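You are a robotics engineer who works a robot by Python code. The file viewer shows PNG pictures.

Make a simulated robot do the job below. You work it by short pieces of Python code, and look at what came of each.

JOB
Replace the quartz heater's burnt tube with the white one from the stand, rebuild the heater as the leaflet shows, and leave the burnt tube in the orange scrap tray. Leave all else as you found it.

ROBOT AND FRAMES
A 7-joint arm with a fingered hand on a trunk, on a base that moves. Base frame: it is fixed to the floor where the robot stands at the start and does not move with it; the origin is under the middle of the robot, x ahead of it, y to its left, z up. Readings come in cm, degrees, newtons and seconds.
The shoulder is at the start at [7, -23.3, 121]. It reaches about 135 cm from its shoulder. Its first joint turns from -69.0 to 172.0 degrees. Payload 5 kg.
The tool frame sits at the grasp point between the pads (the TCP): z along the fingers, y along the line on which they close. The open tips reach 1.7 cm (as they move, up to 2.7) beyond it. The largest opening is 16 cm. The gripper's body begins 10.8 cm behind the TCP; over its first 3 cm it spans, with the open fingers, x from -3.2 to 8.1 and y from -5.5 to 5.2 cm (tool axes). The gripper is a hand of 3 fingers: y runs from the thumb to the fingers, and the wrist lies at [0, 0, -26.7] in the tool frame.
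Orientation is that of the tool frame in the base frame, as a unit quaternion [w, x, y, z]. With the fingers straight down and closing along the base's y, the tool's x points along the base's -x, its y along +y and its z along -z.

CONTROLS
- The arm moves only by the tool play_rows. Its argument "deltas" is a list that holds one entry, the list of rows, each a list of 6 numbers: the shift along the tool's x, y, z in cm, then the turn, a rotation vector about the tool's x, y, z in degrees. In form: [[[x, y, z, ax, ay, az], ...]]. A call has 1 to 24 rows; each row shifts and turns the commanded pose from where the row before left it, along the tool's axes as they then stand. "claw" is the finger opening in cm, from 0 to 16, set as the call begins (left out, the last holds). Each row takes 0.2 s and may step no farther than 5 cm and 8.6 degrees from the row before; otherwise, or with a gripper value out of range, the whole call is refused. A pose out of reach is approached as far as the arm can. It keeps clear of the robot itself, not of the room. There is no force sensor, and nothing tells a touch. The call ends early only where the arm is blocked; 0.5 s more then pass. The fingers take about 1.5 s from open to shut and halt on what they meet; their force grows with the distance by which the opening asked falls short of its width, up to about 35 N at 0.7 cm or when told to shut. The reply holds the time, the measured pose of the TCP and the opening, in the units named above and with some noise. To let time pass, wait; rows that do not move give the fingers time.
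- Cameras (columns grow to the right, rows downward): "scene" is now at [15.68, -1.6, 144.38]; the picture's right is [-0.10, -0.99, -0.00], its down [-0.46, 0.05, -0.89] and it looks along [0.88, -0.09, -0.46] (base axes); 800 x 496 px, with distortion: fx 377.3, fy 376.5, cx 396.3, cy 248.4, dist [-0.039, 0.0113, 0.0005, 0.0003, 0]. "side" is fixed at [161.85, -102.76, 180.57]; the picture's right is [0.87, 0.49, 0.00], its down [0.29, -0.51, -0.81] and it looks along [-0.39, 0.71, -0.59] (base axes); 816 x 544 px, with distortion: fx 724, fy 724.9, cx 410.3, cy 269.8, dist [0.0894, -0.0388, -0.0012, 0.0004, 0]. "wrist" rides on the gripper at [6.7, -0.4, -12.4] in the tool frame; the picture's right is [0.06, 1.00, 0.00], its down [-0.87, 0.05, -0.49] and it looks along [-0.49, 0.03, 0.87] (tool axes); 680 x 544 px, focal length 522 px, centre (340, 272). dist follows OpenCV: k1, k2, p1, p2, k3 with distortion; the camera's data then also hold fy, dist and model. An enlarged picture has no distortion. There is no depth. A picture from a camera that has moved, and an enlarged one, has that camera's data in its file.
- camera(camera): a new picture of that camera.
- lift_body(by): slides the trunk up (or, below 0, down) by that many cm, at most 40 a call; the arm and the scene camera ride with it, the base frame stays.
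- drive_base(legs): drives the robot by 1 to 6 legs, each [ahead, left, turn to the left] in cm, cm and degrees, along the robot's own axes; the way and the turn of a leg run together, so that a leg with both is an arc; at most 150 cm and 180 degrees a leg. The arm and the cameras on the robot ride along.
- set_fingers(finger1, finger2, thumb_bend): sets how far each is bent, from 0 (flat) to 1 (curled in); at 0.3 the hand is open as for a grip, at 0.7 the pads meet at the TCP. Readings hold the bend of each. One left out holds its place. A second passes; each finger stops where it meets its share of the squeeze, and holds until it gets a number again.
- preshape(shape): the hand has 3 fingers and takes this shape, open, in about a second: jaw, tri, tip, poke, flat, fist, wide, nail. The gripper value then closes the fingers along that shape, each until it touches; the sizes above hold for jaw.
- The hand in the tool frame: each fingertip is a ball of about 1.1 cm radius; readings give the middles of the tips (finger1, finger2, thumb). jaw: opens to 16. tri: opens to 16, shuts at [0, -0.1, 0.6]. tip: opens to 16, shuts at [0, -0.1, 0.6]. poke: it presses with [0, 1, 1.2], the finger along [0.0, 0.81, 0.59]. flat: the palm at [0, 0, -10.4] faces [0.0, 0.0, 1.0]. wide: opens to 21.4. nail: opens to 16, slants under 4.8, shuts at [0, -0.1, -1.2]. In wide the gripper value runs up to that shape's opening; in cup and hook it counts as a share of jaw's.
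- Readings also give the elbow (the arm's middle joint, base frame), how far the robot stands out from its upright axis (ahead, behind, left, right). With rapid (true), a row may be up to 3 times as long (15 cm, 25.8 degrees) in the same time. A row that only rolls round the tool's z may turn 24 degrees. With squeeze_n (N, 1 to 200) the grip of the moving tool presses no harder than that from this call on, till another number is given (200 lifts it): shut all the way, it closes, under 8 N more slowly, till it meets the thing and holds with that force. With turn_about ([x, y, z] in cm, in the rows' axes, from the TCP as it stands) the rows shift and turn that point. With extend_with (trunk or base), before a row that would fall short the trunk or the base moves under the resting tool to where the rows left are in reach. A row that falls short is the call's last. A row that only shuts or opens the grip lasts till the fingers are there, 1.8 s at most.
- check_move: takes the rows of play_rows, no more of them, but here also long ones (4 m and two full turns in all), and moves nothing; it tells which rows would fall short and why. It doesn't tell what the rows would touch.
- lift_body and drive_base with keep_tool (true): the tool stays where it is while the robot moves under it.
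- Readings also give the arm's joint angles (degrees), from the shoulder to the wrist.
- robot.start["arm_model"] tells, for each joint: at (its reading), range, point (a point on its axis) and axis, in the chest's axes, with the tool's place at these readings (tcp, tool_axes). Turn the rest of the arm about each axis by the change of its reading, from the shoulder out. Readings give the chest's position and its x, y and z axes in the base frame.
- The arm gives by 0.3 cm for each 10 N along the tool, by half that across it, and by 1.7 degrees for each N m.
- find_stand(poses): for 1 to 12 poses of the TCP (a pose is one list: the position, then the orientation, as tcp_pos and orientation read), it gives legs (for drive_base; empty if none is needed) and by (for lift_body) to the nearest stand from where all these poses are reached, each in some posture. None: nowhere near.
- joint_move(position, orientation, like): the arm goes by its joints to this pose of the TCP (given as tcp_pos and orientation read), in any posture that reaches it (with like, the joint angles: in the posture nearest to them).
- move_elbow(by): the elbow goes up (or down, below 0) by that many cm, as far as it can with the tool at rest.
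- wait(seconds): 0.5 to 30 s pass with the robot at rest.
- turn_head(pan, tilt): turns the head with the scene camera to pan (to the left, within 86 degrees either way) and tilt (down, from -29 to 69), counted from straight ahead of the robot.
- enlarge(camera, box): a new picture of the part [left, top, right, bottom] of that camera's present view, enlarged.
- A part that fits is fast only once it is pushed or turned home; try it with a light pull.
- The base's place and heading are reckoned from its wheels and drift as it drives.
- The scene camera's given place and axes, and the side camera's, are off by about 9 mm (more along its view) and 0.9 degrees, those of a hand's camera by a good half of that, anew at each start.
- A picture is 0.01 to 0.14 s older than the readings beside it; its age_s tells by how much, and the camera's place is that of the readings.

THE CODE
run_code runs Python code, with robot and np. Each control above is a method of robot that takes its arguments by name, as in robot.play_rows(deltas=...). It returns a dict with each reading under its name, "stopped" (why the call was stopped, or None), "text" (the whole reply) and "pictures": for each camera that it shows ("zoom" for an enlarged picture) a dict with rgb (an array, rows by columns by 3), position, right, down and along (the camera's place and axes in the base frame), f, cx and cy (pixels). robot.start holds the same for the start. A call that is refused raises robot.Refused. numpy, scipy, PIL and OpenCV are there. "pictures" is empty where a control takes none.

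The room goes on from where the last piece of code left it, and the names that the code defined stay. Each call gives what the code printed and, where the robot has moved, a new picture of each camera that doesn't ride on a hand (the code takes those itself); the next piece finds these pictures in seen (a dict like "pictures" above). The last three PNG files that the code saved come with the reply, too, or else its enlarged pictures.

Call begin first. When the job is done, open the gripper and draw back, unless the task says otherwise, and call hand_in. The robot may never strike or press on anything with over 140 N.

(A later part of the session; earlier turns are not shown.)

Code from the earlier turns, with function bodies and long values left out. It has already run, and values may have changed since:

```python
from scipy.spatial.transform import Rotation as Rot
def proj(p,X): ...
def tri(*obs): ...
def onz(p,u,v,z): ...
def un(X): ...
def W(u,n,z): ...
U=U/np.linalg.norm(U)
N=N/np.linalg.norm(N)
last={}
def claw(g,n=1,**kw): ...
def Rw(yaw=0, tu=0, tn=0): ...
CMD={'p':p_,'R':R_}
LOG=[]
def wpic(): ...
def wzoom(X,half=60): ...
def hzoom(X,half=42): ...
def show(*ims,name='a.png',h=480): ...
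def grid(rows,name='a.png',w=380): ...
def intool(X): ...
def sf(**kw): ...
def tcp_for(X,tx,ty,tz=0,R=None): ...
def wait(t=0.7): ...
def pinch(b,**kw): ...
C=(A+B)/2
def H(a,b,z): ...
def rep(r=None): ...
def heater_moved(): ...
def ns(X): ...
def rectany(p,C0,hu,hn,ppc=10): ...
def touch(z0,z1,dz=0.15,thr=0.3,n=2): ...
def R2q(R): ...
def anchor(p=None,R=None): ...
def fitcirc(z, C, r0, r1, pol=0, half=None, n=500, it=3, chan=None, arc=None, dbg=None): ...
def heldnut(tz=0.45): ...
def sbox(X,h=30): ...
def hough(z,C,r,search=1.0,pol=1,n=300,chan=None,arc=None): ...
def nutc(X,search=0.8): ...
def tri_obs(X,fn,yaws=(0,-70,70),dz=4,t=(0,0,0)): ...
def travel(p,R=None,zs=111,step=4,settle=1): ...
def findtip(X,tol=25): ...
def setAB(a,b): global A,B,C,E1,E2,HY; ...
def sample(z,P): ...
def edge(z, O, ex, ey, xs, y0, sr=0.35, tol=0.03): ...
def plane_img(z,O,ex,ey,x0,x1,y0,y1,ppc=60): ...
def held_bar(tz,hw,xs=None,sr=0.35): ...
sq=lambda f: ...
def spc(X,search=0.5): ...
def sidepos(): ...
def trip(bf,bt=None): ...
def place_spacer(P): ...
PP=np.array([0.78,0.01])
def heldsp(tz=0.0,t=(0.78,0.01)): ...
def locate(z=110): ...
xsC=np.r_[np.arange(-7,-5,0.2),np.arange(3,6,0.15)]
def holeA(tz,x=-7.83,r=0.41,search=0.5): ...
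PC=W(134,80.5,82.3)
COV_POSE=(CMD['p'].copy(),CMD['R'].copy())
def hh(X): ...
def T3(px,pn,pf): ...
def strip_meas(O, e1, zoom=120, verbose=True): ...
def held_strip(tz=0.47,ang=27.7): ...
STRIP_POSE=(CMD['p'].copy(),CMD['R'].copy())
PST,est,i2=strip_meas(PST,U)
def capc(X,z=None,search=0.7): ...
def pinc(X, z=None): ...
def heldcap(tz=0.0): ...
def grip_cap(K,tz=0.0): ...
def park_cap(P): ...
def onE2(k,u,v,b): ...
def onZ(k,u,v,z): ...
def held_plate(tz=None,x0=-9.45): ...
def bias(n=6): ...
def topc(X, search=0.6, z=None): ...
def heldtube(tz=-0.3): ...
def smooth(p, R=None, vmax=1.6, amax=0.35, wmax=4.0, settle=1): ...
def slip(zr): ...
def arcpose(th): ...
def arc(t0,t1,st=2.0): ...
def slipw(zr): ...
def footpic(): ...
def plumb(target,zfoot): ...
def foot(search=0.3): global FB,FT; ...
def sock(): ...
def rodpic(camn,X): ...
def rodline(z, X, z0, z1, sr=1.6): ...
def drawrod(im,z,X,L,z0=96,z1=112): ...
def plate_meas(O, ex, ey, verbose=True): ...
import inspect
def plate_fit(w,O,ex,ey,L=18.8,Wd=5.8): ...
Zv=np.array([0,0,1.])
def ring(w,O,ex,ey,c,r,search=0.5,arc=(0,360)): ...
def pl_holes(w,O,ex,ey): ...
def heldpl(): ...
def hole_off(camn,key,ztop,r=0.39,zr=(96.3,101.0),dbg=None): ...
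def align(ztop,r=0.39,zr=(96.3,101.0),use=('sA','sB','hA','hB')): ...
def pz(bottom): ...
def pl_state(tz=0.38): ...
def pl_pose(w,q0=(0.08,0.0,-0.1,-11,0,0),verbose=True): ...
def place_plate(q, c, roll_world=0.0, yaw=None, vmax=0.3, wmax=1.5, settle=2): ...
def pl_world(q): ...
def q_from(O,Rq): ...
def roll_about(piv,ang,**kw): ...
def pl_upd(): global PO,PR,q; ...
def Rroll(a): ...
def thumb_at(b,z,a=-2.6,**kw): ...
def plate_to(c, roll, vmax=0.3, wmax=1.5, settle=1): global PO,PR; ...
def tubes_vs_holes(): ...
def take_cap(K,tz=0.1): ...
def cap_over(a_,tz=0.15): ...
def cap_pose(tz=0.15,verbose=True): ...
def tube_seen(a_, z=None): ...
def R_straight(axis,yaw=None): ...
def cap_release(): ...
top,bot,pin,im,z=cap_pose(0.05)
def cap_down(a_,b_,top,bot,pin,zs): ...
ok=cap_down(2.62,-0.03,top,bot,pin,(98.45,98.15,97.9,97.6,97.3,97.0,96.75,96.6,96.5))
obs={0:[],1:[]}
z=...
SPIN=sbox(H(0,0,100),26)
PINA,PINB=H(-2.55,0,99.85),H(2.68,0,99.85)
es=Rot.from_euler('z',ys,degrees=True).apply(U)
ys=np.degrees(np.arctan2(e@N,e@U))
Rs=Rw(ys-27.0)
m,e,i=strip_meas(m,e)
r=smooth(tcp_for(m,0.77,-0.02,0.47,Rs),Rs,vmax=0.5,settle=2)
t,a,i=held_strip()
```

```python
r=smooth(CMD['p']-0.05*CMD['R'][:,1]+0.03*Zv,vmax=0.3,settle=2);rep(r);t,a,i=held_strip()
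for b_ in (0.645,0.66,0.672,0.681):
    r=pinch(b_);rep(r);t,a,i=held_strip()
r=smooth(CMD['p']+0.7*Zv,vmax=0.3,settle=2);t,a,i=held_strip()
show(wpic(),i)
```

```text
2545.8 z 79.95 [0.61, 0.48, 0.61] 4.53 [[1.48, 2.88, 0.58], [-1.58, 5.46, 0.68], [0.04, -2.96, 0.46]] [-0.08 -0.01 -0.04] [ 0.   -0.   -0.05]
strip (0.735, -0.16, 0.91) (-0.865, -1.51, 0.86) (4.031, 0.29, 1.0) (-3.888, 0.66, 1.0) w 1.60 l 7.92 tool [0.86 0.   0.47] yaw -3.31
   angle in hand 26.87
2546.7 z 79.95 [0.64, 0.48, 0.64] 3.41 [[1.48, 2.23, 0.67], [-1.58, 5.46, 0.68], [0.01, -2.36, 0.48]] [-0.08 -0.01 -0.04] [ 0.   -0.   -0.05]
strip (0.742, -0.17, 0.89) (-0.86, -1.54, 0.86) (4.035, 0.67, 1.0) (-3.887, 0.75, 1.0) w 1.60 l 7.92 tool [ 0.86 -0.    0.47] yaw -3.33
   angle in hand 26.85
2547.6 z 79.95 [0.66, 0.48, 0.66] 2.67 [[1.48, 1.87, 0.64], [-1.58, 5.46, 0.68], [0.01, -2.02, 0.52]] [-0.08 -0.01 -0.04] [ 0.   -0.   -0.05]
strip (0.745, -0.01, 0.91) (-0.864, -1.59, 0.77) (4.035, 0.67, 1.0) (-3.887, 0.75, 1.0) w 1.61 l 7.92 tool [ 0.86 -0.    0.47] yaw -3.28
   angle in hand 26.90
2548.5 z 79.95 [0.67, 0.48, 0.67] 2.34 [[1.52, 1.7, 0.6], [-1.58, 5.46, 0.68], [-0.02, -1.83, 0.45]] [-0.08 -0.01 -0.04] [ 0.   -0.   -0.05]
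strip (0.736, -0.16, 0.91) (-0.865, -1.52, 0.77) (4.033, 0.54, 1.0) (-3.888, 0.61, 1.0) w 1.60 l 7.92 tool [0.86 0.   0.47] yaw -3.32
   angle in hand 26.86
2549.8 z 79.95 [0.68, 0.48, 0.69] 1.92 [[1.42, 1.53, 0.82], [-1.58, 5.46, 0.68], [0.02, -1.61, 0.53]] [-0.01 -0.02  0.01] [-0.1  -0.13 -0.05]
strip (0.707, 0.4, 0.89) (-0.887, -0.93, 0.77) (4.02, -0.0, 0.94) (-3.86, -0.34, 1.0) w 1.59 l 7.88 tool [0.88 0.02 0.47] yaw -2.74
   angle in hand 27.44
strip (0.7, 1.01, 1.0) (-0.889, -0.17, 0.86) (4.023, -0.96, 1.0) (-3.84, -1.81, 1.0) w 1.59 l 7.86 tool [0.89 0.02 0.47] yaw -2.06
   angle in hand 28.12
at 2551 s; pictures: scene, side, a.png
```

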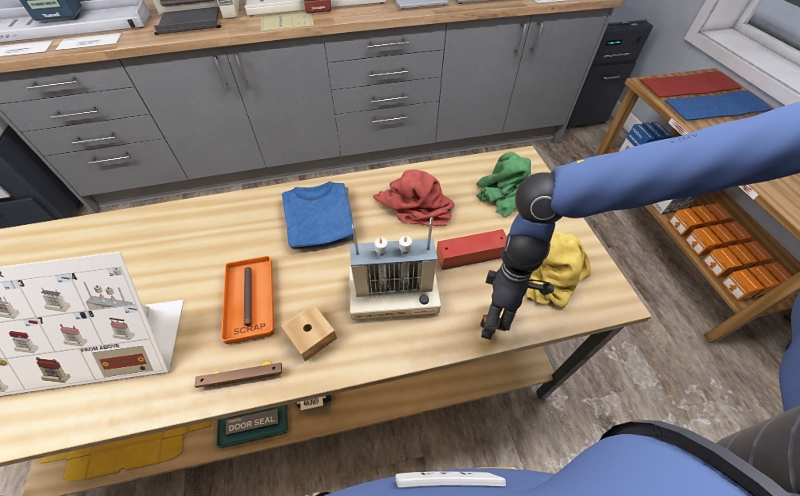

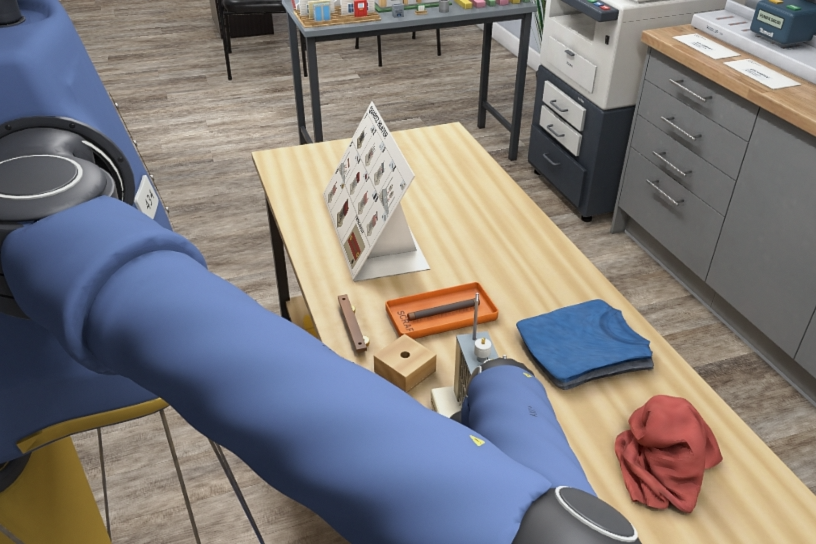

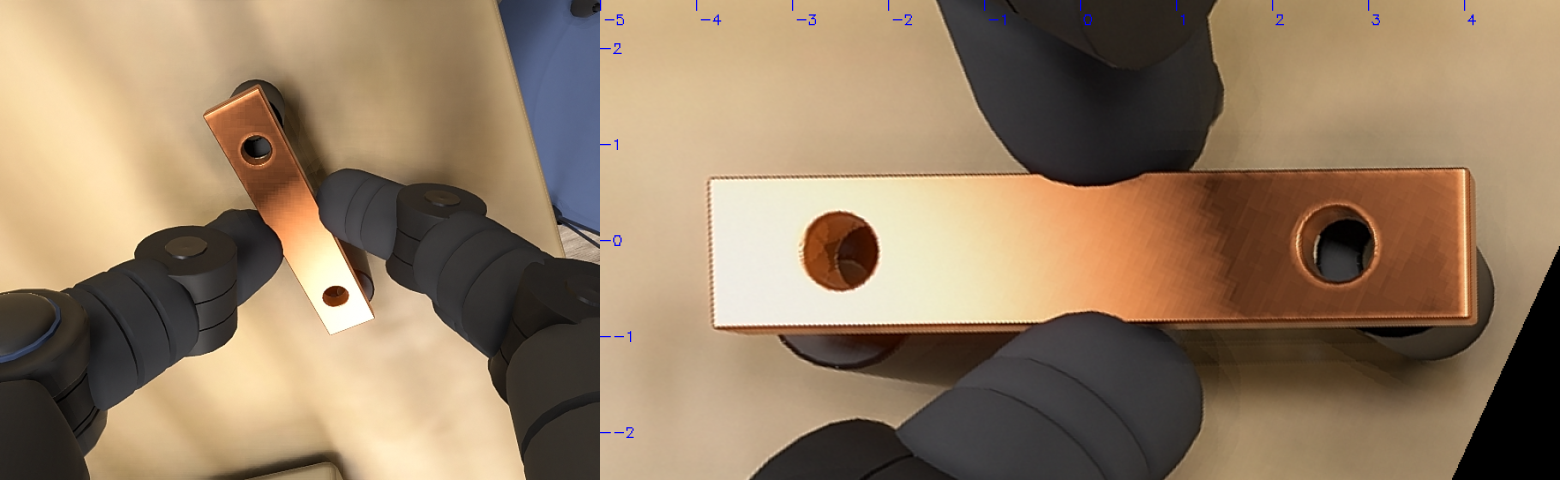

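```python
r=smooth(CMD['p']-0.68*Zv,vmax=0.3,settle=2);t,a,i=held_strip()
r=pinch(0.672);r=pinch(0.655);t,a,i=held_strip()
r=smooth(CMD['p']-0.17*Zv+0.07*CMD['R'][:,0],vmax=0.3,settle=2);rep(r);t,a,i=held_strip(0.4)
for b_ in (0.665,0.674,0.682):
    r=pinch(b_);rep(r);t,a,i=held_strip(0.4)
r=smooth(CMD['p']+0.7*Zv,vmax=0.3,settle=2);t,a,i=held_strip(0.4)
wait(2);t,a,i=held_strip(0.4)
show(wpic(),i)
```

```text
strip (0.717, 1.15, 0.91) (-0.885, -0.36, 0.8) (4.016, -0.66, 1.0) (-3.879, -0.86, 1.0) w 1.60 l 7.89 tool [0.87 0.02 0.47] yaw -2.08
   angle in hand 28.10
strip (0.803, -2.23, 0.8) (-0.795, -3.49, 0.84) (4.062, 2.35, 1.0) (-3.863, 2.54, 1.0) w 1.60 l 7.93 tool [ 0.86 -0.07  0.47] yaw -5.34
   angle in hand 24.84
2555.9 z 79.80 [0.65, 0.48, 0.66] 3.01 [[1.55, 2.1, 0.59], [-1.58, 5.46, 0.68], [-0.01, -2.22, 0.51]] [-0.05  0.03  0.02] [-0.1  -0.13 -0.05]
strip (0.88, -2.14, 0.73) (-0.733, -3.53, 0.7) (3.979, 2.53, 1.0) (-4.02, 3.24, 0.94) w 1.61 l 8.00 tool [ 0.72 -0.08  0.4 ] yaw -5.31
   angle in hand 24.87
2556.8 z 79.80 [0.66, 0.48, 0.66] 2.65 [[1.51, 1.94, 0.55], [-1.58, 5.46, 0.68], [0.03, -1.99, 0.48]] [-0.04  0.03  0.02] [ 0.   -0.   -0.05]
strip (0.909, -1.53, 0.48) (-0.737, -2.46, 0.55) (3.988, 2.37, 1.0) (-4.024, 2.8, 0.88) w 1.65 l 8.01 tool [ 0.71 -0.09  0.4 ] yaw -4.47
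   angle in hand 25.71
2557.7 z 79.80 [0.67, 0.48, 0.67] 2.33 [[1.52, 1.68, 0.57], [-1.58, 5.46, 0.68], [0.02, -1.8, 0.47]] [-0.04  0.03  0.02] [ 0.   -0.   -0.05]
strip (0.781, -2.0, 0.77) (-0.837, -3.38, 0.86) (3.95, 2.84, 1.0) (-4.064, 2.8, 1.0) w 1.62 l 8.01 tool [0.73 0.03 0.4 ] yaw -5.17
   angle in hand 25.01
2558.8 z 79.80 [0.68, 0.48, 0.68] 1.91 [[1.52, 1.51, 0.72], [-1.58, 5.46, 0.68], [0.01, -1.57, 0.52]] [-0.05  0.03  0.03] [-0.1  -0.13 -0.05]
strip (0.732, -0.67, 0.8) (-0.893, -1.85, 0.8) (3.915, 0.67, 1.0) (-4.105, -0.88, 1.0) w 1.62 l 8.02 tool [0.72 0.1  0.4 ] yaw -3.74
   angle in hand 26.44
strip (0.81, 0.53, 1.0) (-0.808, -0.99, 0.77) (3.92, 0.0, 0.75) (-4.104, 1.77, 1.0) w 1.62 l 8.02 tool [0.69 0.02 0.4 ] yaw -2.71
   angle in hand 27.47
strip (0.81, 0.53, 1.0) (-0.808, -0.97, 0.77) (3.92, -0.0, 0.94) (-4.104, 1.77, 1.0) w 1.62 l 8.02 tool [0.69 0.02 0.4 ] yaw -2.70
   angle in hand 27.48
at 2562 s; pictures: scene, side, a.png
```

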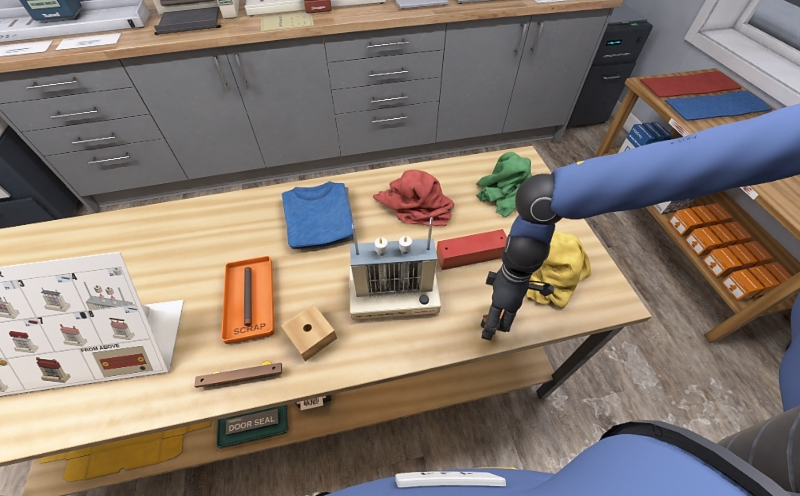

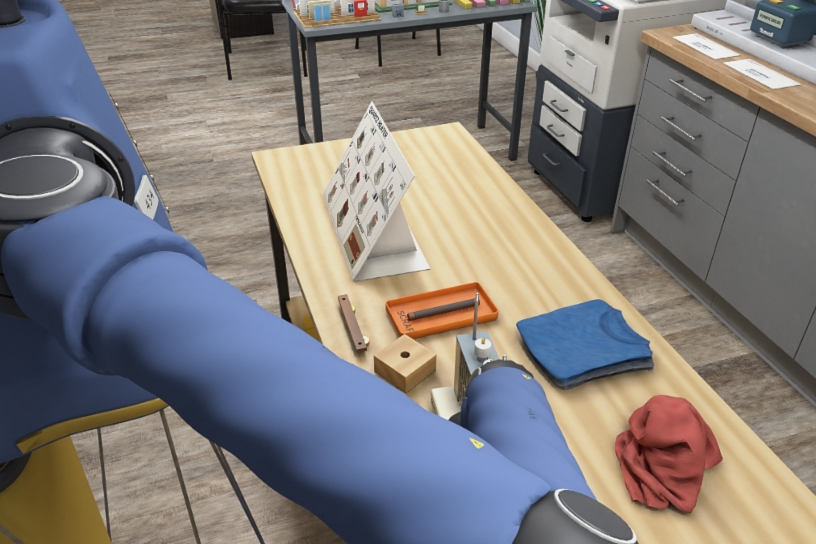

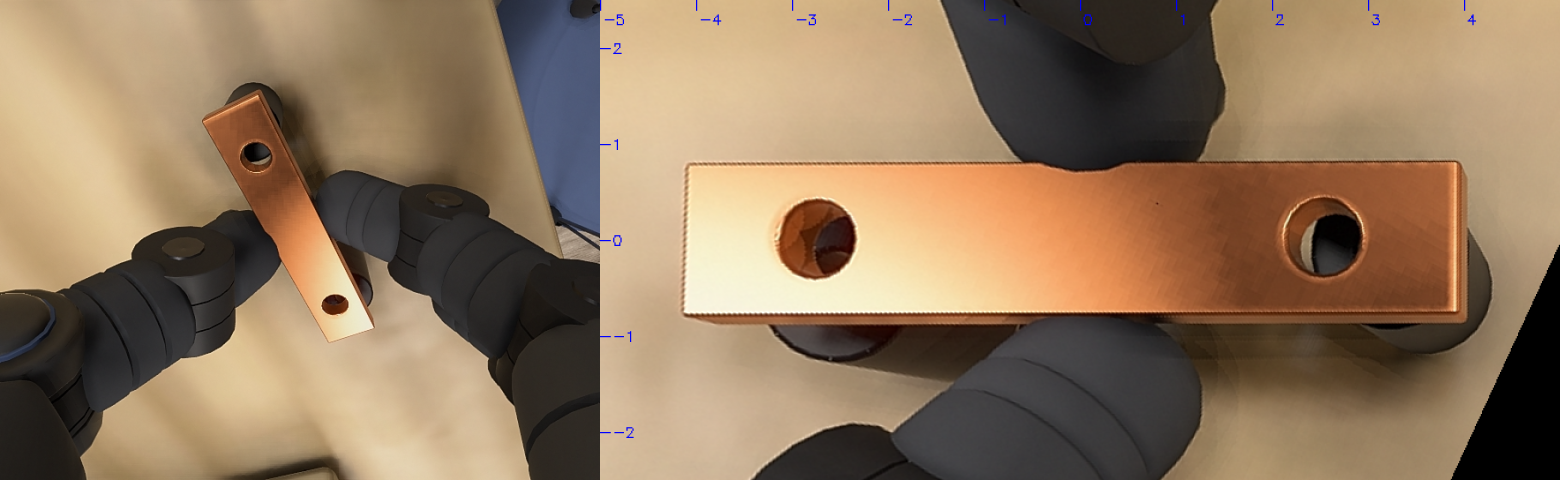

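```python
def strip_in_hand(tz=0.32):
    R=CMD['R'];O=CMD['p']+R@np.array([0.75,0.0,tz]);an=np.radians(27.5);e1=R@np.array([np.cos(an),-np.sin(an),0]);e2=np.cross(-R[:,2],e1)
    z=wzoom(O,190);cs=[ring(z,O,e1,e2,(x,0),0.41,0.35) for x in (-2.62,2.62)]
    hs=[intool(O+c[0][0]*e1+c[0][1]*e2) for c in cs];d=hs[1]-hs[0]
    print('holes',hs[0].round(2),hs[1].round(2),'len %.2f ang %.2f'%(np.linalg.norm(d),-np.degrees(np.arctan2(d[1],d[0]))),[round(float(c[1]),1) for c in cs])
    return (hs[0]+hs[1])/2,-np.degrees(np.arctan2(d[1],d[0])),z
t,a,z=strip_in_hand()
r=smooth(CMD['p']+W(0,3,12),vmax=1.5);strip_in_hand()
r=smooth(np.r_[CMD['p'][:2],109.5],vmax=1.8)
Rs=Rw(HY-a);MS=(PINA+PINB)/2
r=smooth(tcp_for(np.r_[MS[:2],109.2],*t,R=Rs),Rs,vmax=1.8,settle=1);anchor();t,a,z=strip_in_hand();Rs=Rw(HY-a)
r=smooth(tcp_for(np.r_[MS[:2],99.85+0.4+0.7],*t,R=Rs),Rs,vmax=1.0,settle=3);rep(r)
def strip_vs_caps():
    t,a,z=strip_in_hand();o=[]
    for X in (H(-2.49,-0.01,98.7),H(2.71,0,98.7)):
        c,s=ring(wzoom(X,75),X,E1,E2,(0,0),1.385,0.35);o.append(c);print('   cap off',c.round(2),round(float(s),1))
    return t,a,z,np.array(o)
t,a,z,o=strip_vs_caps()
grid([[z,sbox(H(0,0,100.5),26),hzoom(H(0,0,100),22)]],w=630)
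```

```text
holes [-1.61  1.25  0.32] [ 3.04 -1.2   0.32] len 5.26 ang 27.76 [17.2, 11.5]
holes [-1.6   1.24  0.32] [ 2.98 -1.25  0.32] len 5.22 ang 28.55 [15.6, 11.7]
anchor [-0.09 -0.02  0.12] [0.13 0.05 0.04] [112.7, 30.9, -116.5, 122.4, -67.8, 8.5, 33.7]
holes [-1.6   1.23  0.32] [ 3.03 -1.23  0.32] len 5.25 ang 28.02 [13.3, 12.2]
2580.4 z 101.27 [0.68, 0.48, 0.68] 1.9 [[1.49, 1.36, 0.59], [-1.58, 5.46, 0.68], [0.01, -1.57, 0.52]] [ 0.04 -0.09  0.12] [-0.01  0.11 -0.16]
holes [-1.61  1.24  0.32] [ 3.04 -1.23  0.32] len 5.26 ang 27.94 [13.7, 13.2]
   cap off [-0.4   0.17] 4.8
   cap off [-0.   -0.04] 7.0
at 2580 s; pictures: scene, side, a.png
```

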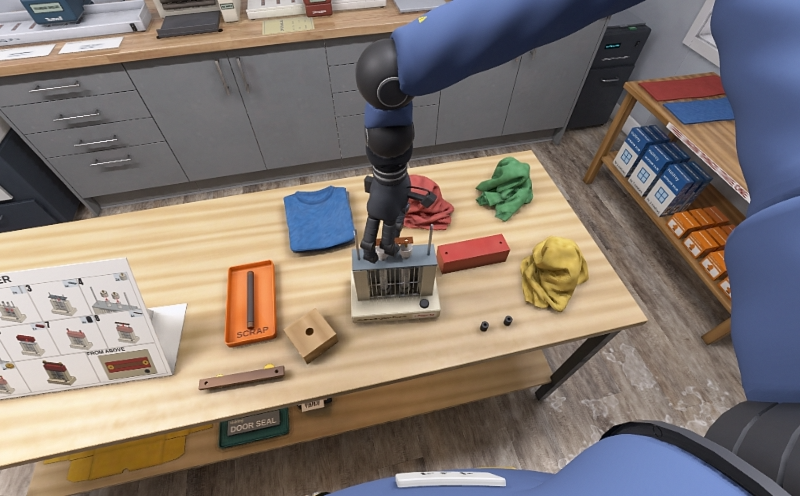

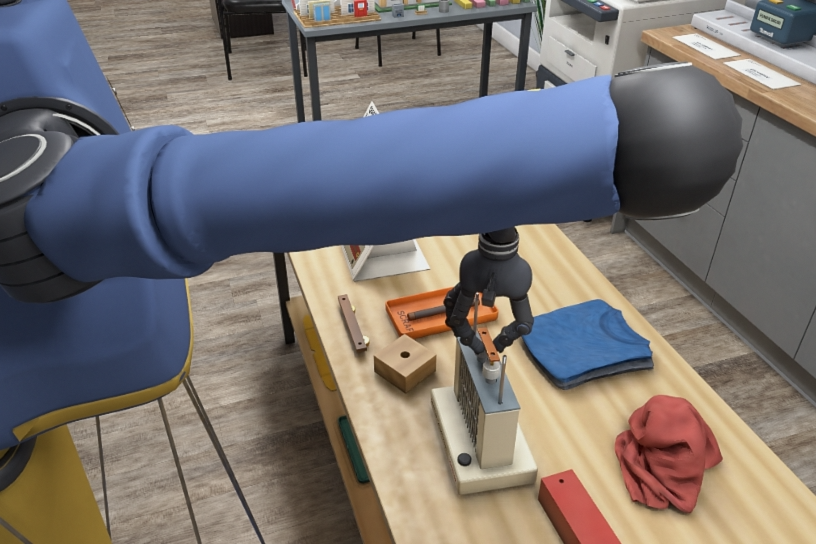

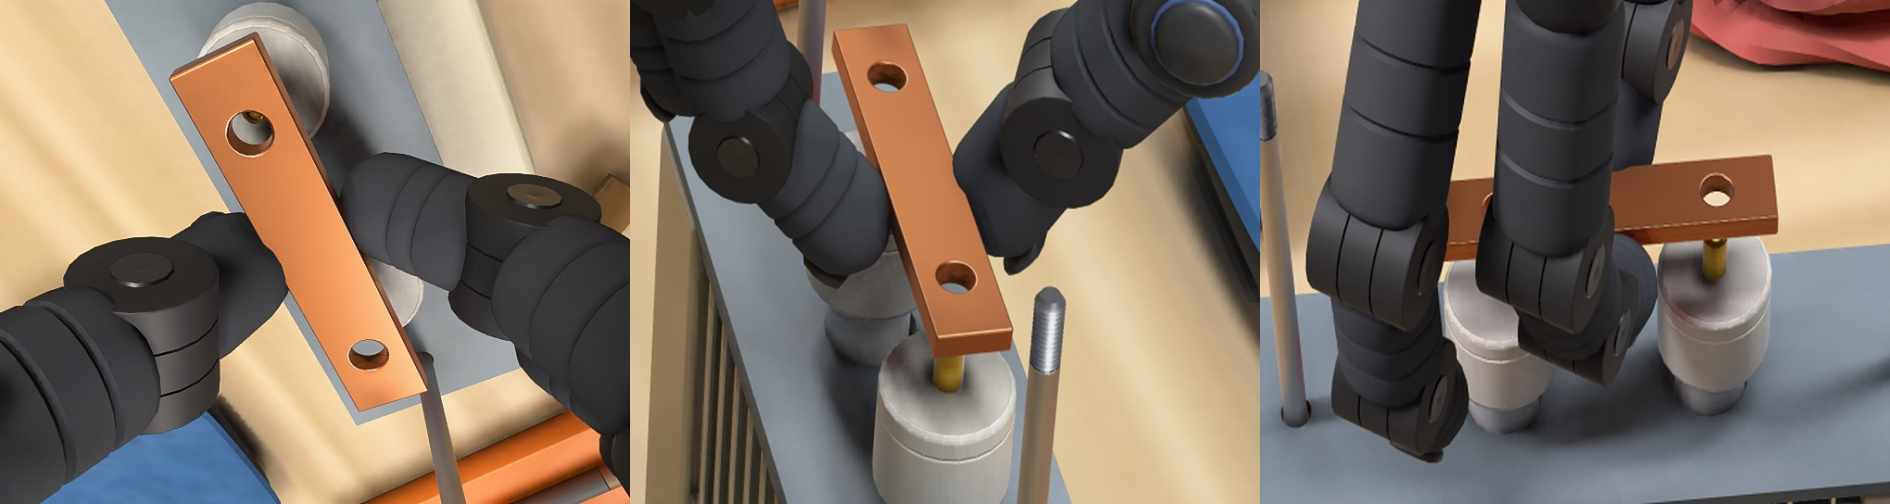

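```python
def side_off(z,X,r,sa=0.7,sr=0.32):
    d=X-z['position'];d[2]=0;d/=np.linalg.norm(d);e=np.cross(d,Zv);Xh=X+1.2*Zv-0.73*e;best=None
    for s_ in np.arange(-sa,sa+0.01,0.35):
        c,sc=ring(z,Xh,e,d,(0,s_),r,sr)
        if best is None or sc>best[1]: best=(c,sc)
    return best[0],best[1],e
sc_=SPIN['rgb'].shape[0]/480
PINS=[]
for X,(u,v) in ((PINA,(287,96)),(PINB,(368,291))):
    d=X-SPIN['position'];d[2]=0;d/=np.linalg.norm(d);e=np.cross(d,Zv);Xh=X+1.2*Zv-0.73*e
    P=onz(SPIN,u*sc_,v*sc_,Xh[2]);c,s=ring(SPIN,Xh,e,d,((P-Xh)@e,(P-Xh)@d),0.16,0.08);PINS.append(c);print('pin',c.round(3),s,(P-Xh)@e,(P-Xh)@d)
def strip_side(ztop):
    z=sbox(H(0,0,100.5),26);o=[]
    for X,p0 in zip((PINA,PINB),PINS):
        c,s,e=side_off(z,np.r_[X[:2],ztop],0.41);o.append(c-p0)
    print('hole minus pin (across, along)',np.round(o,2).tolist());return np.array(o),z
o,z=strip_side(100.95);show(z)
```

```text
pin [-0.11  0.01] 10.842242 -0.07858153084550233 0.008131989312765438
pin [-0.09  0.1 ] 11.11528 -0.05604885692891852 0.0832420495286581
hole minus pin (across, along) [[0.08, 0.11], [0.02, 0.19]]
at 2580 s; pictures: a.png
```

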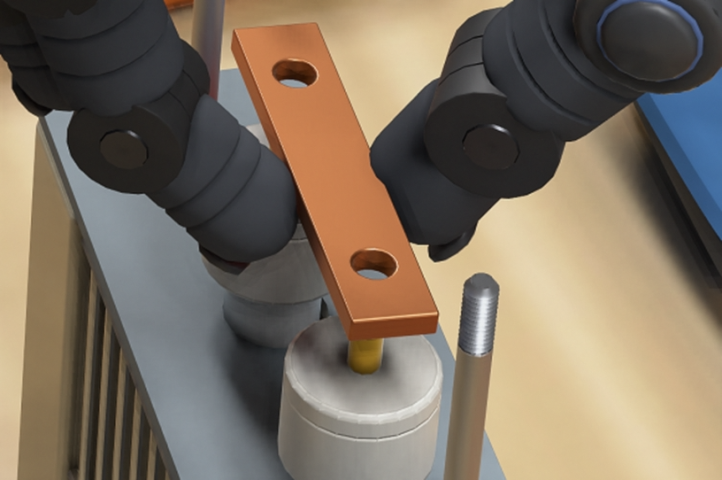

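```python
Rs=Rw(HY-a+0.5);MS2=MS-0.05*E2
def holes_now():
    R=CMD['R'];O=CMD['p']+R@np.array([0.75,0.0,0.32]);an=np.radians(27.5);e1=R@np.array([np.cos(an),-np.sin(an),0]);e2=np.cross(-R[:,2],e1)
    z=wzoom(O,190);xs=np.r_[np.arange(-3.8,-1.6,0.1),np.arange(1.6,3.8,0.1)];ys=np.arange(-0.6,0.61,0.08)
    v=[edge(z,O,e1,e2,xs,0.8,0.3),edge(z,O,e2,e1,ys,3.95,0.45),edge(z,O,e2,e1,ys,-4.05,0.45)]
    return np.array([v[0][0],v[0][1]*0.05,v[1][0],v[2][0]]),z
ref,z=holes_now()
for zb in (100.1,99.85,99.65,99.45,99.2,98.95,98.75):
    r=smooth(tcp_for(np.r_[MS2[:2],zb+0.4],*t,R=Rs),Rs,vmax=0.25,settle=1);v,z=holes_now();print(zb,(v-ref).round(2),un(LOG[-1][:3]))
    if zb==100.1: strip_side(zb+0.4)
    if np.abs(v-ref).max()>0.15: print('STOP');break
grid([[z,sbox(H(0,0,100.5),26),hzoom(H(0,0,100),22)]],w=630)
```

```text
100.1 [-0.    0.    0.06 -0.  ] [-0.07  0.07  0.03]
hole minus pin (across, along) [[0.05, 0.1], [0.03, 0.2]]
99.85 [-0.    0.    0.05 -0.  ] [ 0.02 -0.03 -0.01]
99.65 [-0.    0.    0.05 -0.  ] [0.09 0.09 0.04]
99.45 [-0.   -0.    0.06 -0.  ] [-0.05  0.01 -0.07]
99.2 [-0. -0.  0. -0.] [ 0.06 -0.05  0.  ]
98.95 [-0. -0.  0. -0.] [ 0.01  0.   -0.03]
98.75 [-0.   -0.01  0.01 -0.04] [-0.15  0.04  0.01]
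at 2586 s; pictures: scene, side, a.png
```

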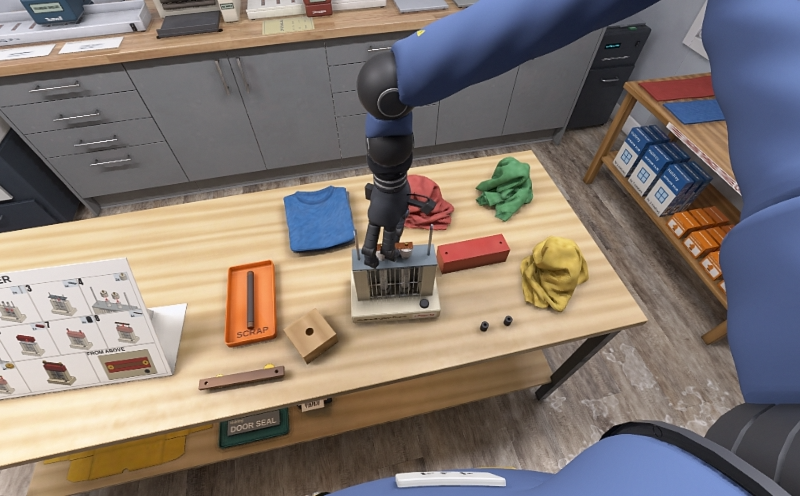

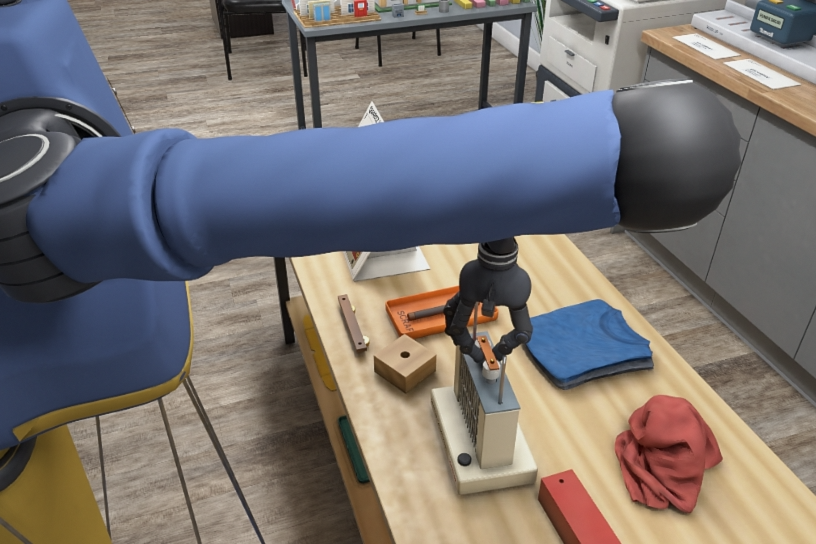

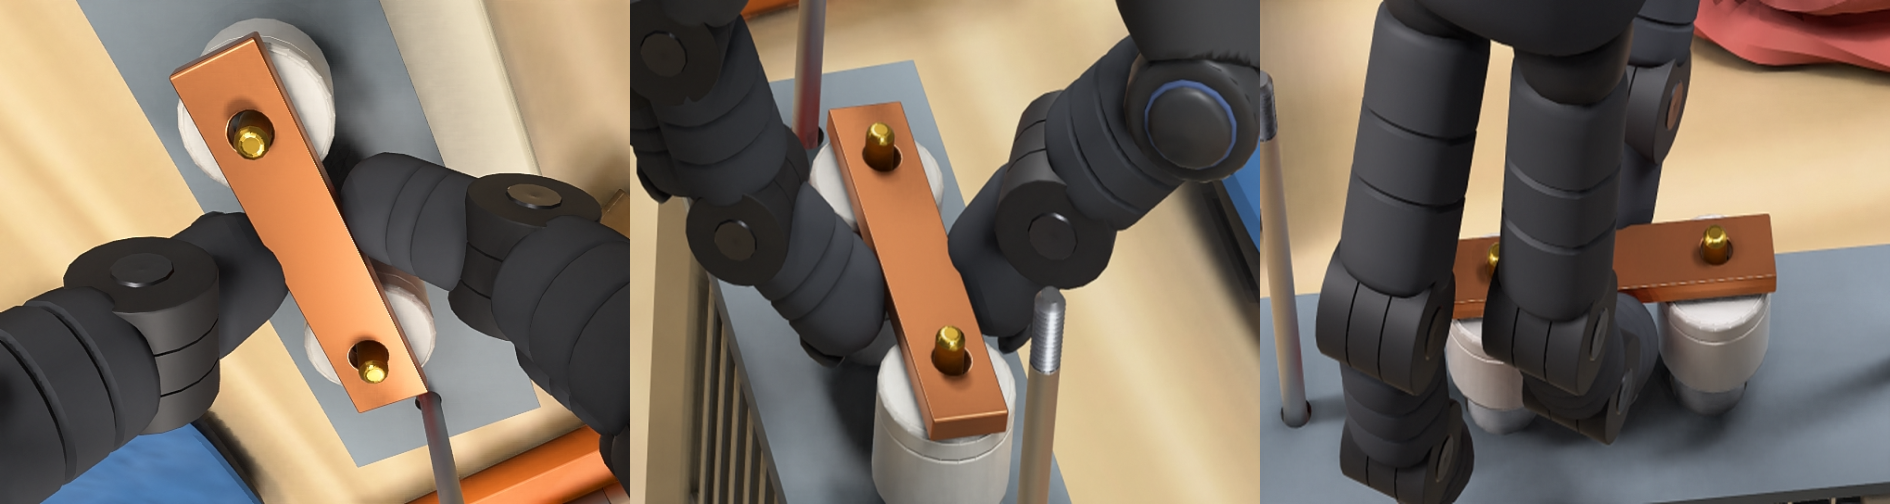

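```python
r=pinch(0.672);r=pinch(0.655);r=pinch(0.62)
r=smooth(CMD['p']+3*Zv,vmax=0.6)
r=smooth(np.r_[CMD['p'][:2],109],vmax=1.5)
claw(7.5,6)
r=smooth(H(0,0,109),Rw(HY),vmax=1.5,wmax=6,settle=2)
r=smooth(H(0,0,104),vmax=1.5,settle=2)
m,e,i=strip_meas(H(0.07,0,99.11),E1);print(hh(m),heater_moved())
grid([[wpic(),sbox(H(0,0,100.5),26),hzoom(H(0,0,98),22)]],w=630)
```

```text
strip (0.76, -1.19, 1.0) (-0.82, -1.86, 0.98) (3.968, 1.51, 1.0) (-4.028, 1.4, 1.0) w 1.58 l 8.00 tool [0.04 0.03 4.89] yaw -9.78
[ 0.04 -0.03 99.11] 0
at 2599 s; pictures: scene, side, a.png
```

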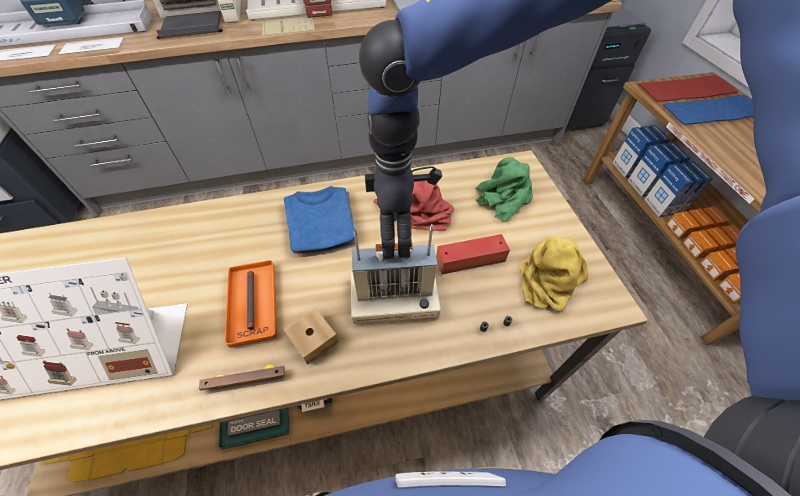

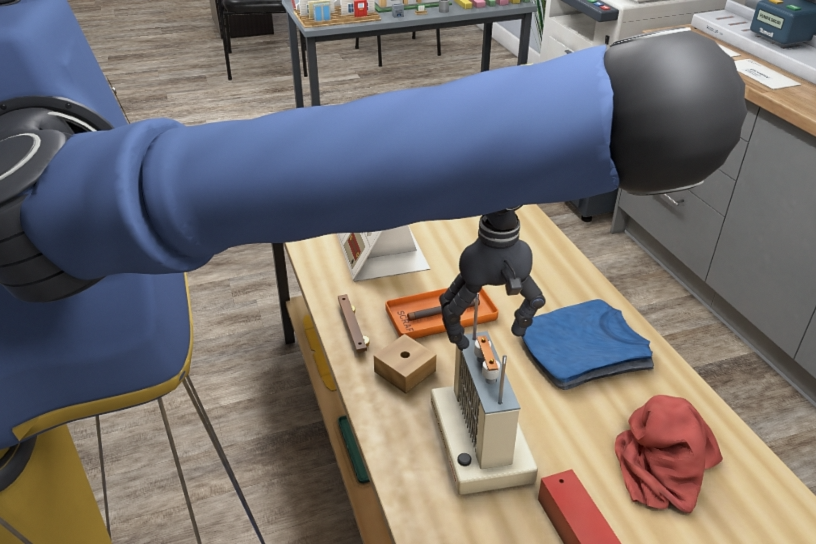

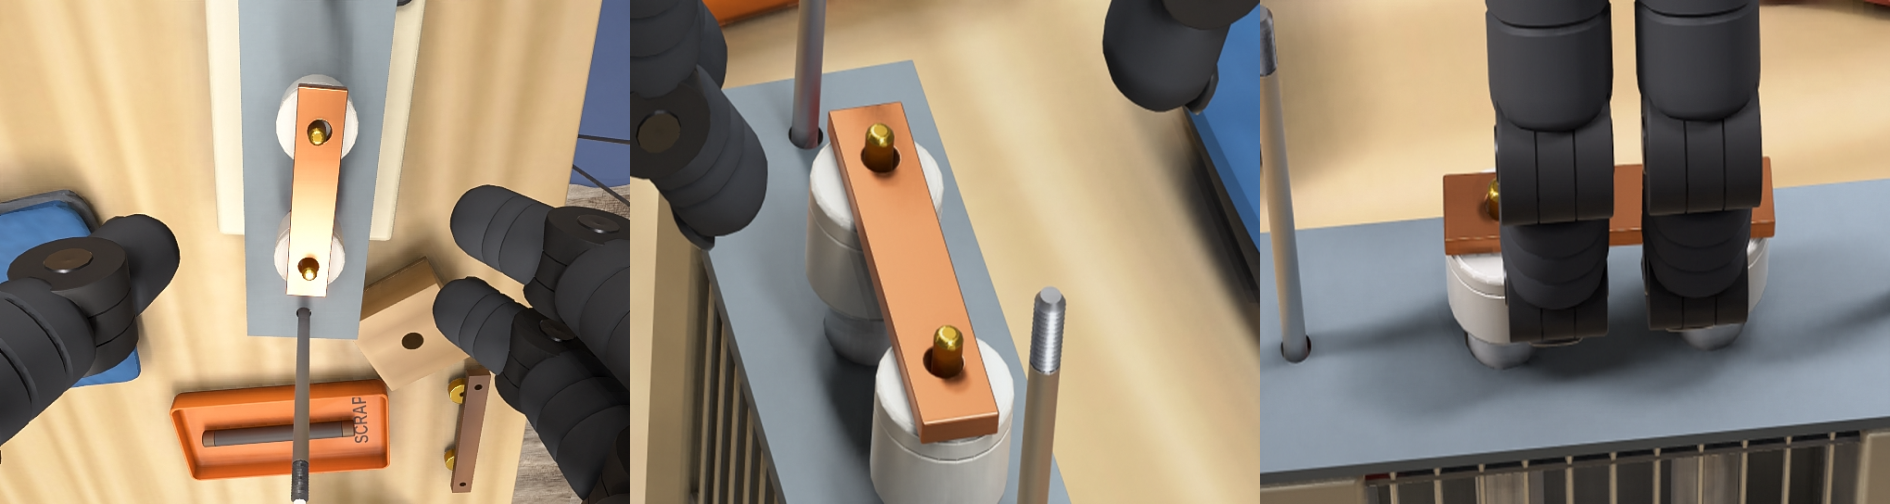

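```python
print(COV_POSE,un(PC))
smooth(np.r_[CMD['p'][:2],110],vmax=2)
OC=W(134,80.5,82.3)
travel(OC+np.array([0,0,6.]),Rw(0),zs=110);anchor()
def bar_meas(O,yaw,hw,hl,rh,xs=None,verbose=True):
    e1=Rot.from_euler('z',yaw,degrees=True).apply(U);e2=np.cross(Zv,e1);w=wpic();xs=xsC if xs is None else xs
    a,b=edge(w,O,e1,e2,xs,hw,0.4),edge(w,O,e1,e2,xs,-hw,0.4)
    m=(a[0]+b[0])/2;yw=(a[1]+b[1])/2
    z=wzoom(O-7.81*e1,50);c,s=ring(z,O,e1,e2,(-7.81,m-7.81*np.radians(yw)),rh,0.45)
    if verbose: print('bar',a,b,'mid %.3f yaw %.2f width %.3f'%(m,yw,a[0]-b[0]),'hole A',c.round(2),round(float(s),1))
    return O+m*e2+(c[0]+7.81)*e1,yaw+yw,w
OC,yc_,w=bar_meas(OC,0,2.9,9.3,0.415);OC,yc_,w=bar_meas(OC,yc_,2.9,9.3,0.415);print(un(OC),yc_)
show(w,hzoom(OC,50))
```

```text
(array([153.34, -30.39,  81.85]), array([[ 0.74, -0.67,  0.  ],
       [-0.67, -0.74,  0.  ],
       [ 0.  ,  0.  , -1.  ]])) [134.   80.5  82.3]
anchor [-0.   -0.04 -0.02] [0.02 0.26 0.11] [90.3, 49.5, -117.9, 103.6, -62.9, -6.3, -38.5]
bar (2.979, 0.05, 0.93) (-2.838, -0.24, 0.97) mid 0.071 yaw -0.10 width 5.817 hole A [-7.86  0.03] 14.0
bar (2.908, 0.16, 0.93) (-2.908, -0.14, 1.0) mid 0.000 yaw 0.01 width 5.816 hole A [-7.81 -0.05] 13.7
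[133.95  80.57  82.3 ] -0.085
at 2609 s; pictures: scene, side, a.png
```

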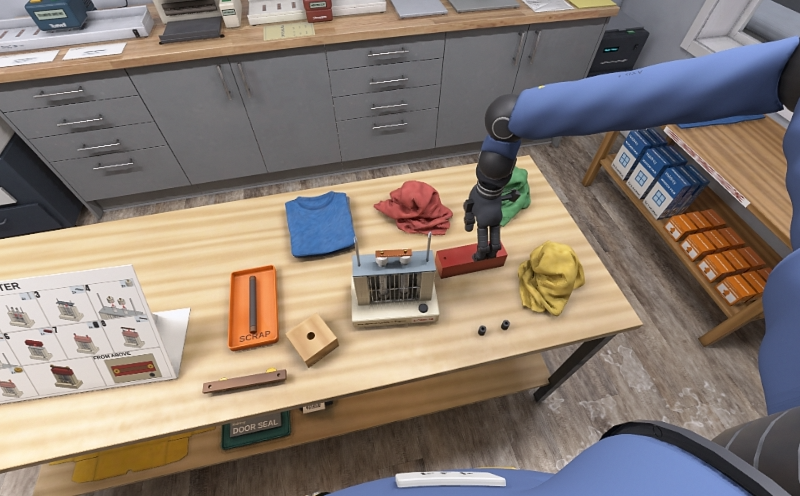

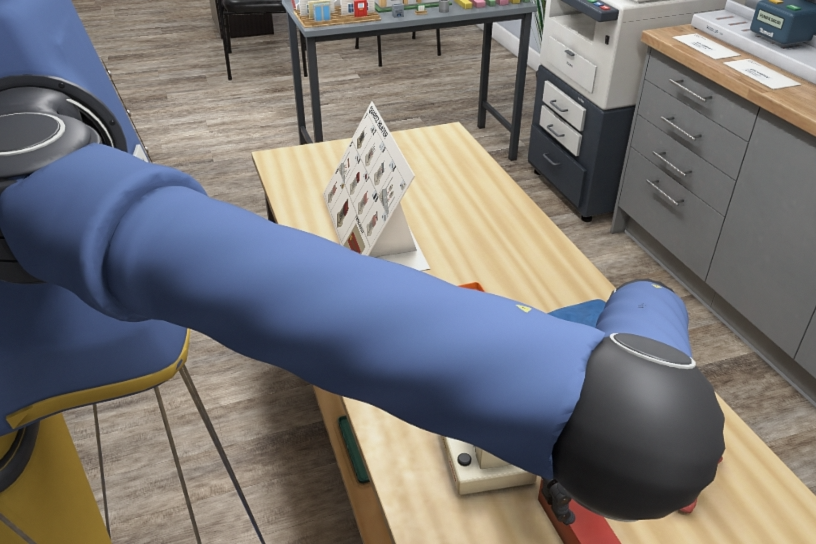

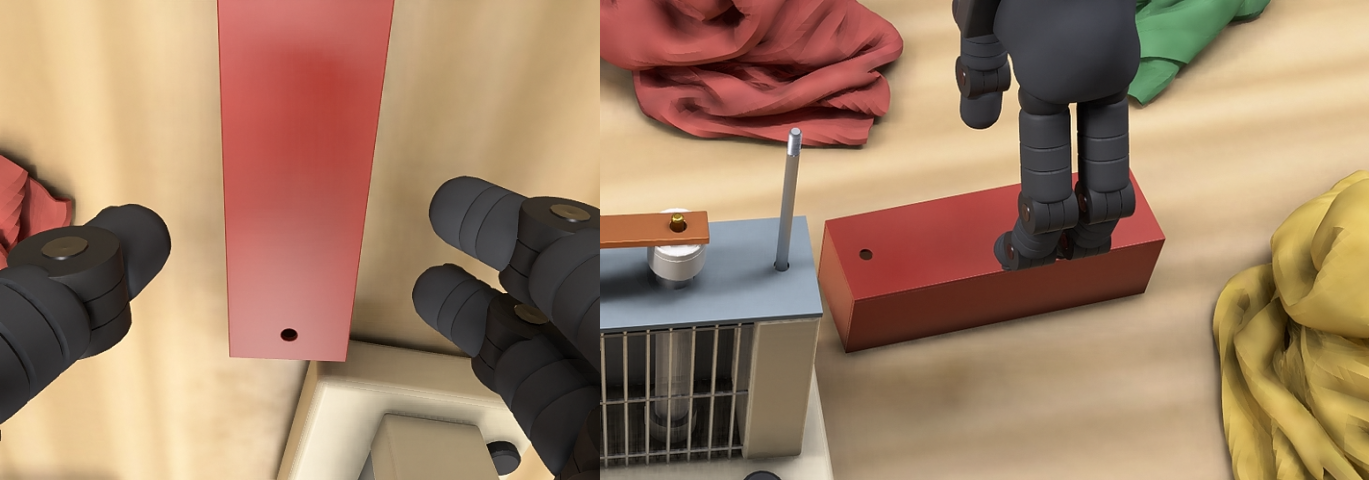

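```python
Rc=Rw(yc_)
r=smooth(tcp_for(OC,0,-0.07,-0.48,Rc),Rc,vmax=0.8,settle=2);rep(r)
def cov_in_hand(tz=-0.48,hw=2.9,rh=0.415,xs=None,verbose=True):
    R=CMD['R'];O=CMD['p']+tz*R[:,2];w=wpic();xs=xsC if xs is None else xs;x,y=R[:,0],R[:,1]
    a,b=edge(w,O,x,y,xs,hw,0.35),edge(w,O,x,y,xs,-hw,0.35);m=(a[0]+b[0])/2;yw=(a[1]+b[1])/2;wd=a[0]-b[0]
    z=wzoom(O-7.81*x,45);c,s=ring(z,O,x,y,(-7.81,m-7.81*np.radians(yw)),rh,0.5)
    zt=(12.4+tz)*2*hw/wd-12.4;pitch=(a[1]-b[1])/(2*hw)*(12.4+tz)
    if verbose: print('z %.2f mid %.3f yaw %.2f width %.3f top %.2f pitch %.2f hole'%(CMD['p'][2],m,yw,wd,zt,pitch),c.round(2),round(float(s),1),a[2],b[2],'err',un(LOG[-1][:3]))
    last['cov']=(m,yw,zt,pitch,c);return w
cov_in_hand()
for gq in (6.3,5.95,5.62,5.3):
    r=claw(gq,3);cov_in_hand()
rep()
r=smooth(CMD['p']+1.0*Zv,vmax=0.4,settle=2);w=cov_in_hand()
show(w,hzoom(OC,50))
```

```text
2611.6 z 81.82 [0.52, 0.51, 0.51] 7.48 [[1.47, 4.68, 0.67], [-1.49, 4.82, 0.76], [-0.05, -4.98, 0.47]] [-0.17  0.   -0.06] [0.13 0.3  0.2 ]
z 81.82 mid -0.034 yaw 0.01 width 5.840 top -0.56 pitch 0.64 hole [-7.81 -0.01] 14.8 1.0 1.0 err [-0.17  0.   -0.06]
z 81.82 mid 0.066 yaw 0.03 width 5.834 top -0.55 pitch 0.72 hole [-7.8  0.1] 14.7 0.97 1.0 err [-0.17 -0.01 -0.05]
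z 81.82 mid 0.018 yaw -0.09 width 5.837 top -0.56 pitch 0.60 hole [-7.8   0.06] 14.7 0.97 1.0 err [-0.16 -0.01 -0.05]
z 81.82 mid -0.026 yaw -0.03 width 5.832 top -0.55 pitch 0.70 hole [-7.8   0.01] 14.5 0.97 1.0 err [-0.16 -0.02 -0.05]
z 81.82 mid -0.040 yaw 0.00 width 5.848 top -0.58 pitch 0.62 hole [-7.83 -0.01] 14.9 1.0 1.0 err [-0.17 -0.01 -0.07]
2616.0 z 81.82 [0.57, 0.57, 0.56] 5.4 [[1.51, 3.79, 0.61], [-1.52, 3.7, 0.55], [0.0, -3.96, 0.46]] [-0.17 -0.01 -0.07] [0.13 0.3  0.2 ]
z 82.82 mid -0.053 yaw 0.03 width 5.823 top -0.53 pitch 0.04 hole [-7.9  -0.02] 14.4 1.0 1.0 err [ 0.05 -0.02 -0.16]
at 2618 s; pictures: scene, side, a.png
```

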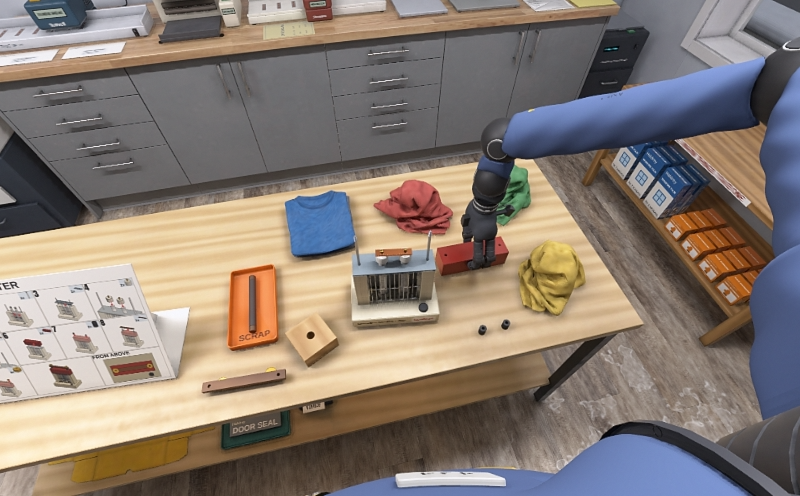

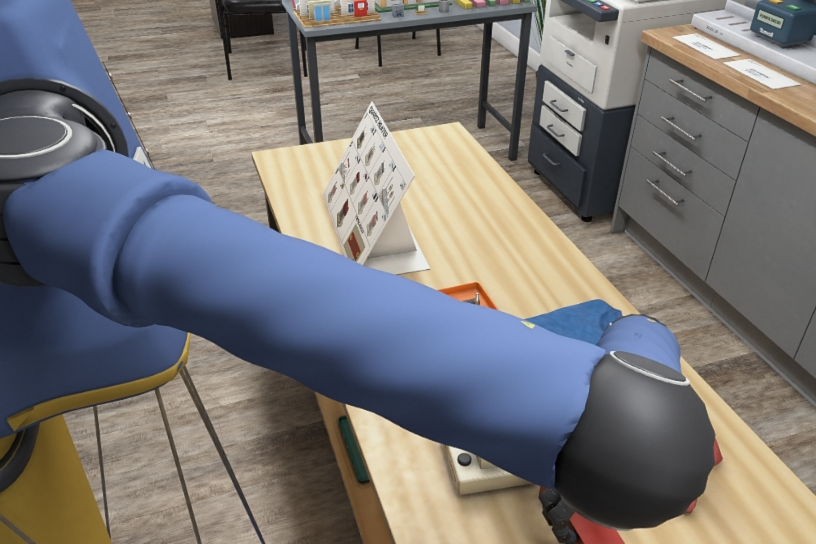

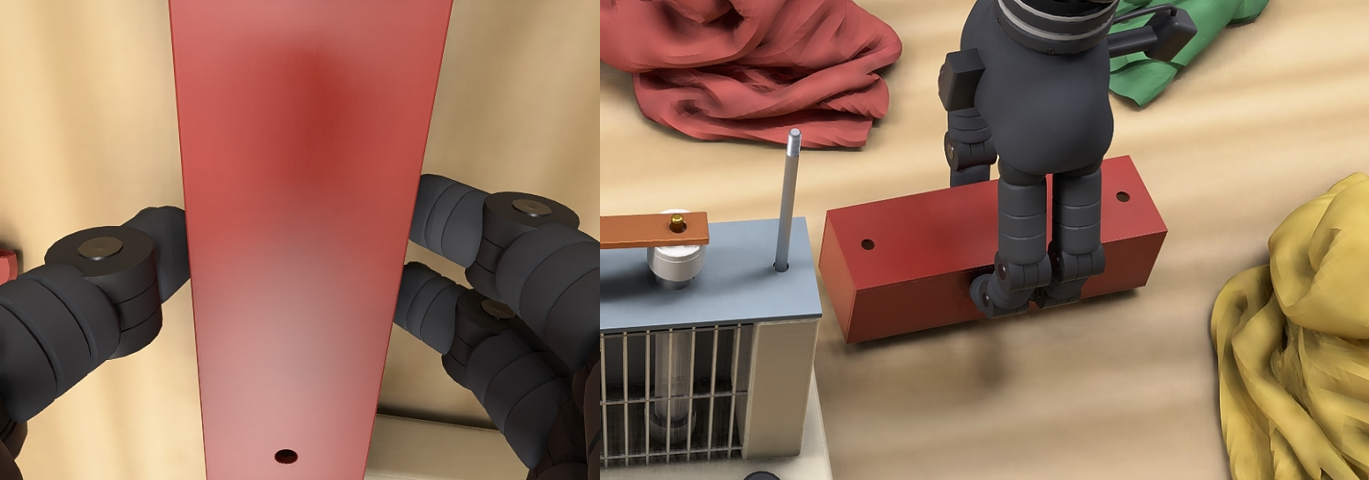

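```python
CT=np.array([-0.03,-0.05,-0.53])
r=smooth(np.r_[CMD['p'][:2],113]+W(1.0,0,0),vmax=2.2);cov_in_hand()
Rc=Rw(HY)
r=smooth(tcp_for(np.r_[C[:2],113.5],*CT,R=Rc),Rc,vmax=2.0,settle=1);anchor();cov_in_hand()
r=smooth(tcp_for(np.r_[C[:2],106.9],*CT,R=Rc),Rc,vmax=0.8,settle=3);w=cov_in_hand()
src=inspect.getsource(rodline).replace("def rodline(z,X,z0,z1,sr=1.6)","def rodline(z,X,z0,z1,sr=1.6,bs=(-0.014,-0.0059))").replace("np.arange(-0.05,0.0501,0.002)","np.arange(bs[0],bs[1],0.002)");exec(src)
q,dbg=align(106.9,0.415,zr=(95.8,98.0))
grid([dbg[:2],dbg[2:]],w=700)
```

```text
z 113.00 mid -0.067 yaw 0.14 width 5.863 top -0.61 pitch -1.60 hole [-7.92 -0.03] 15.4 0.9 0.73 err [-0.03  0.05 -0.05]
anchor [-0.07  0.01  0.07] [-0.1   0.33  0.04] [112.8, 32.1, -115.2, 123.2, -69.0, 9.2, 5.8]
z 112.97 mid -0.058 yaw -0.04 width 5.825 top -0.53 pitch -0.55 hole [-7.93 -0.03] 15.7 0.93 1.0 err [-0.07  0.01  0.07]
z 106.37 mid -0.046 yaw -0.18 width 5.815 top -0.51 pitch -0.39 hole [-7.93 -0.03] 15.8 1.0 0.93 err [ 0.09 -0.14 -0.05]
sA across 0.086 along -0.27 score 9.5 rod -0.76 0.002 [0.3  0.95]
sB across 0.158 along -0.24 score 9.7 rod -0.71 0.002 [0.36 0.93]
hA across 0.286 along 0.36 score 9.3 rod 0.74 -0.006 [0.99 0.1 ]
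hB across 0.366 along 0.50 score 10.6 rod 0.41 -0.008 [ 0.98 -0.21]
part off: E1 0.337 E2 0.004 yaw 0.19 res [-0.01 -0.01  0.05 -0.04]
at 2633 s; pictures: scene, side, a.png
```

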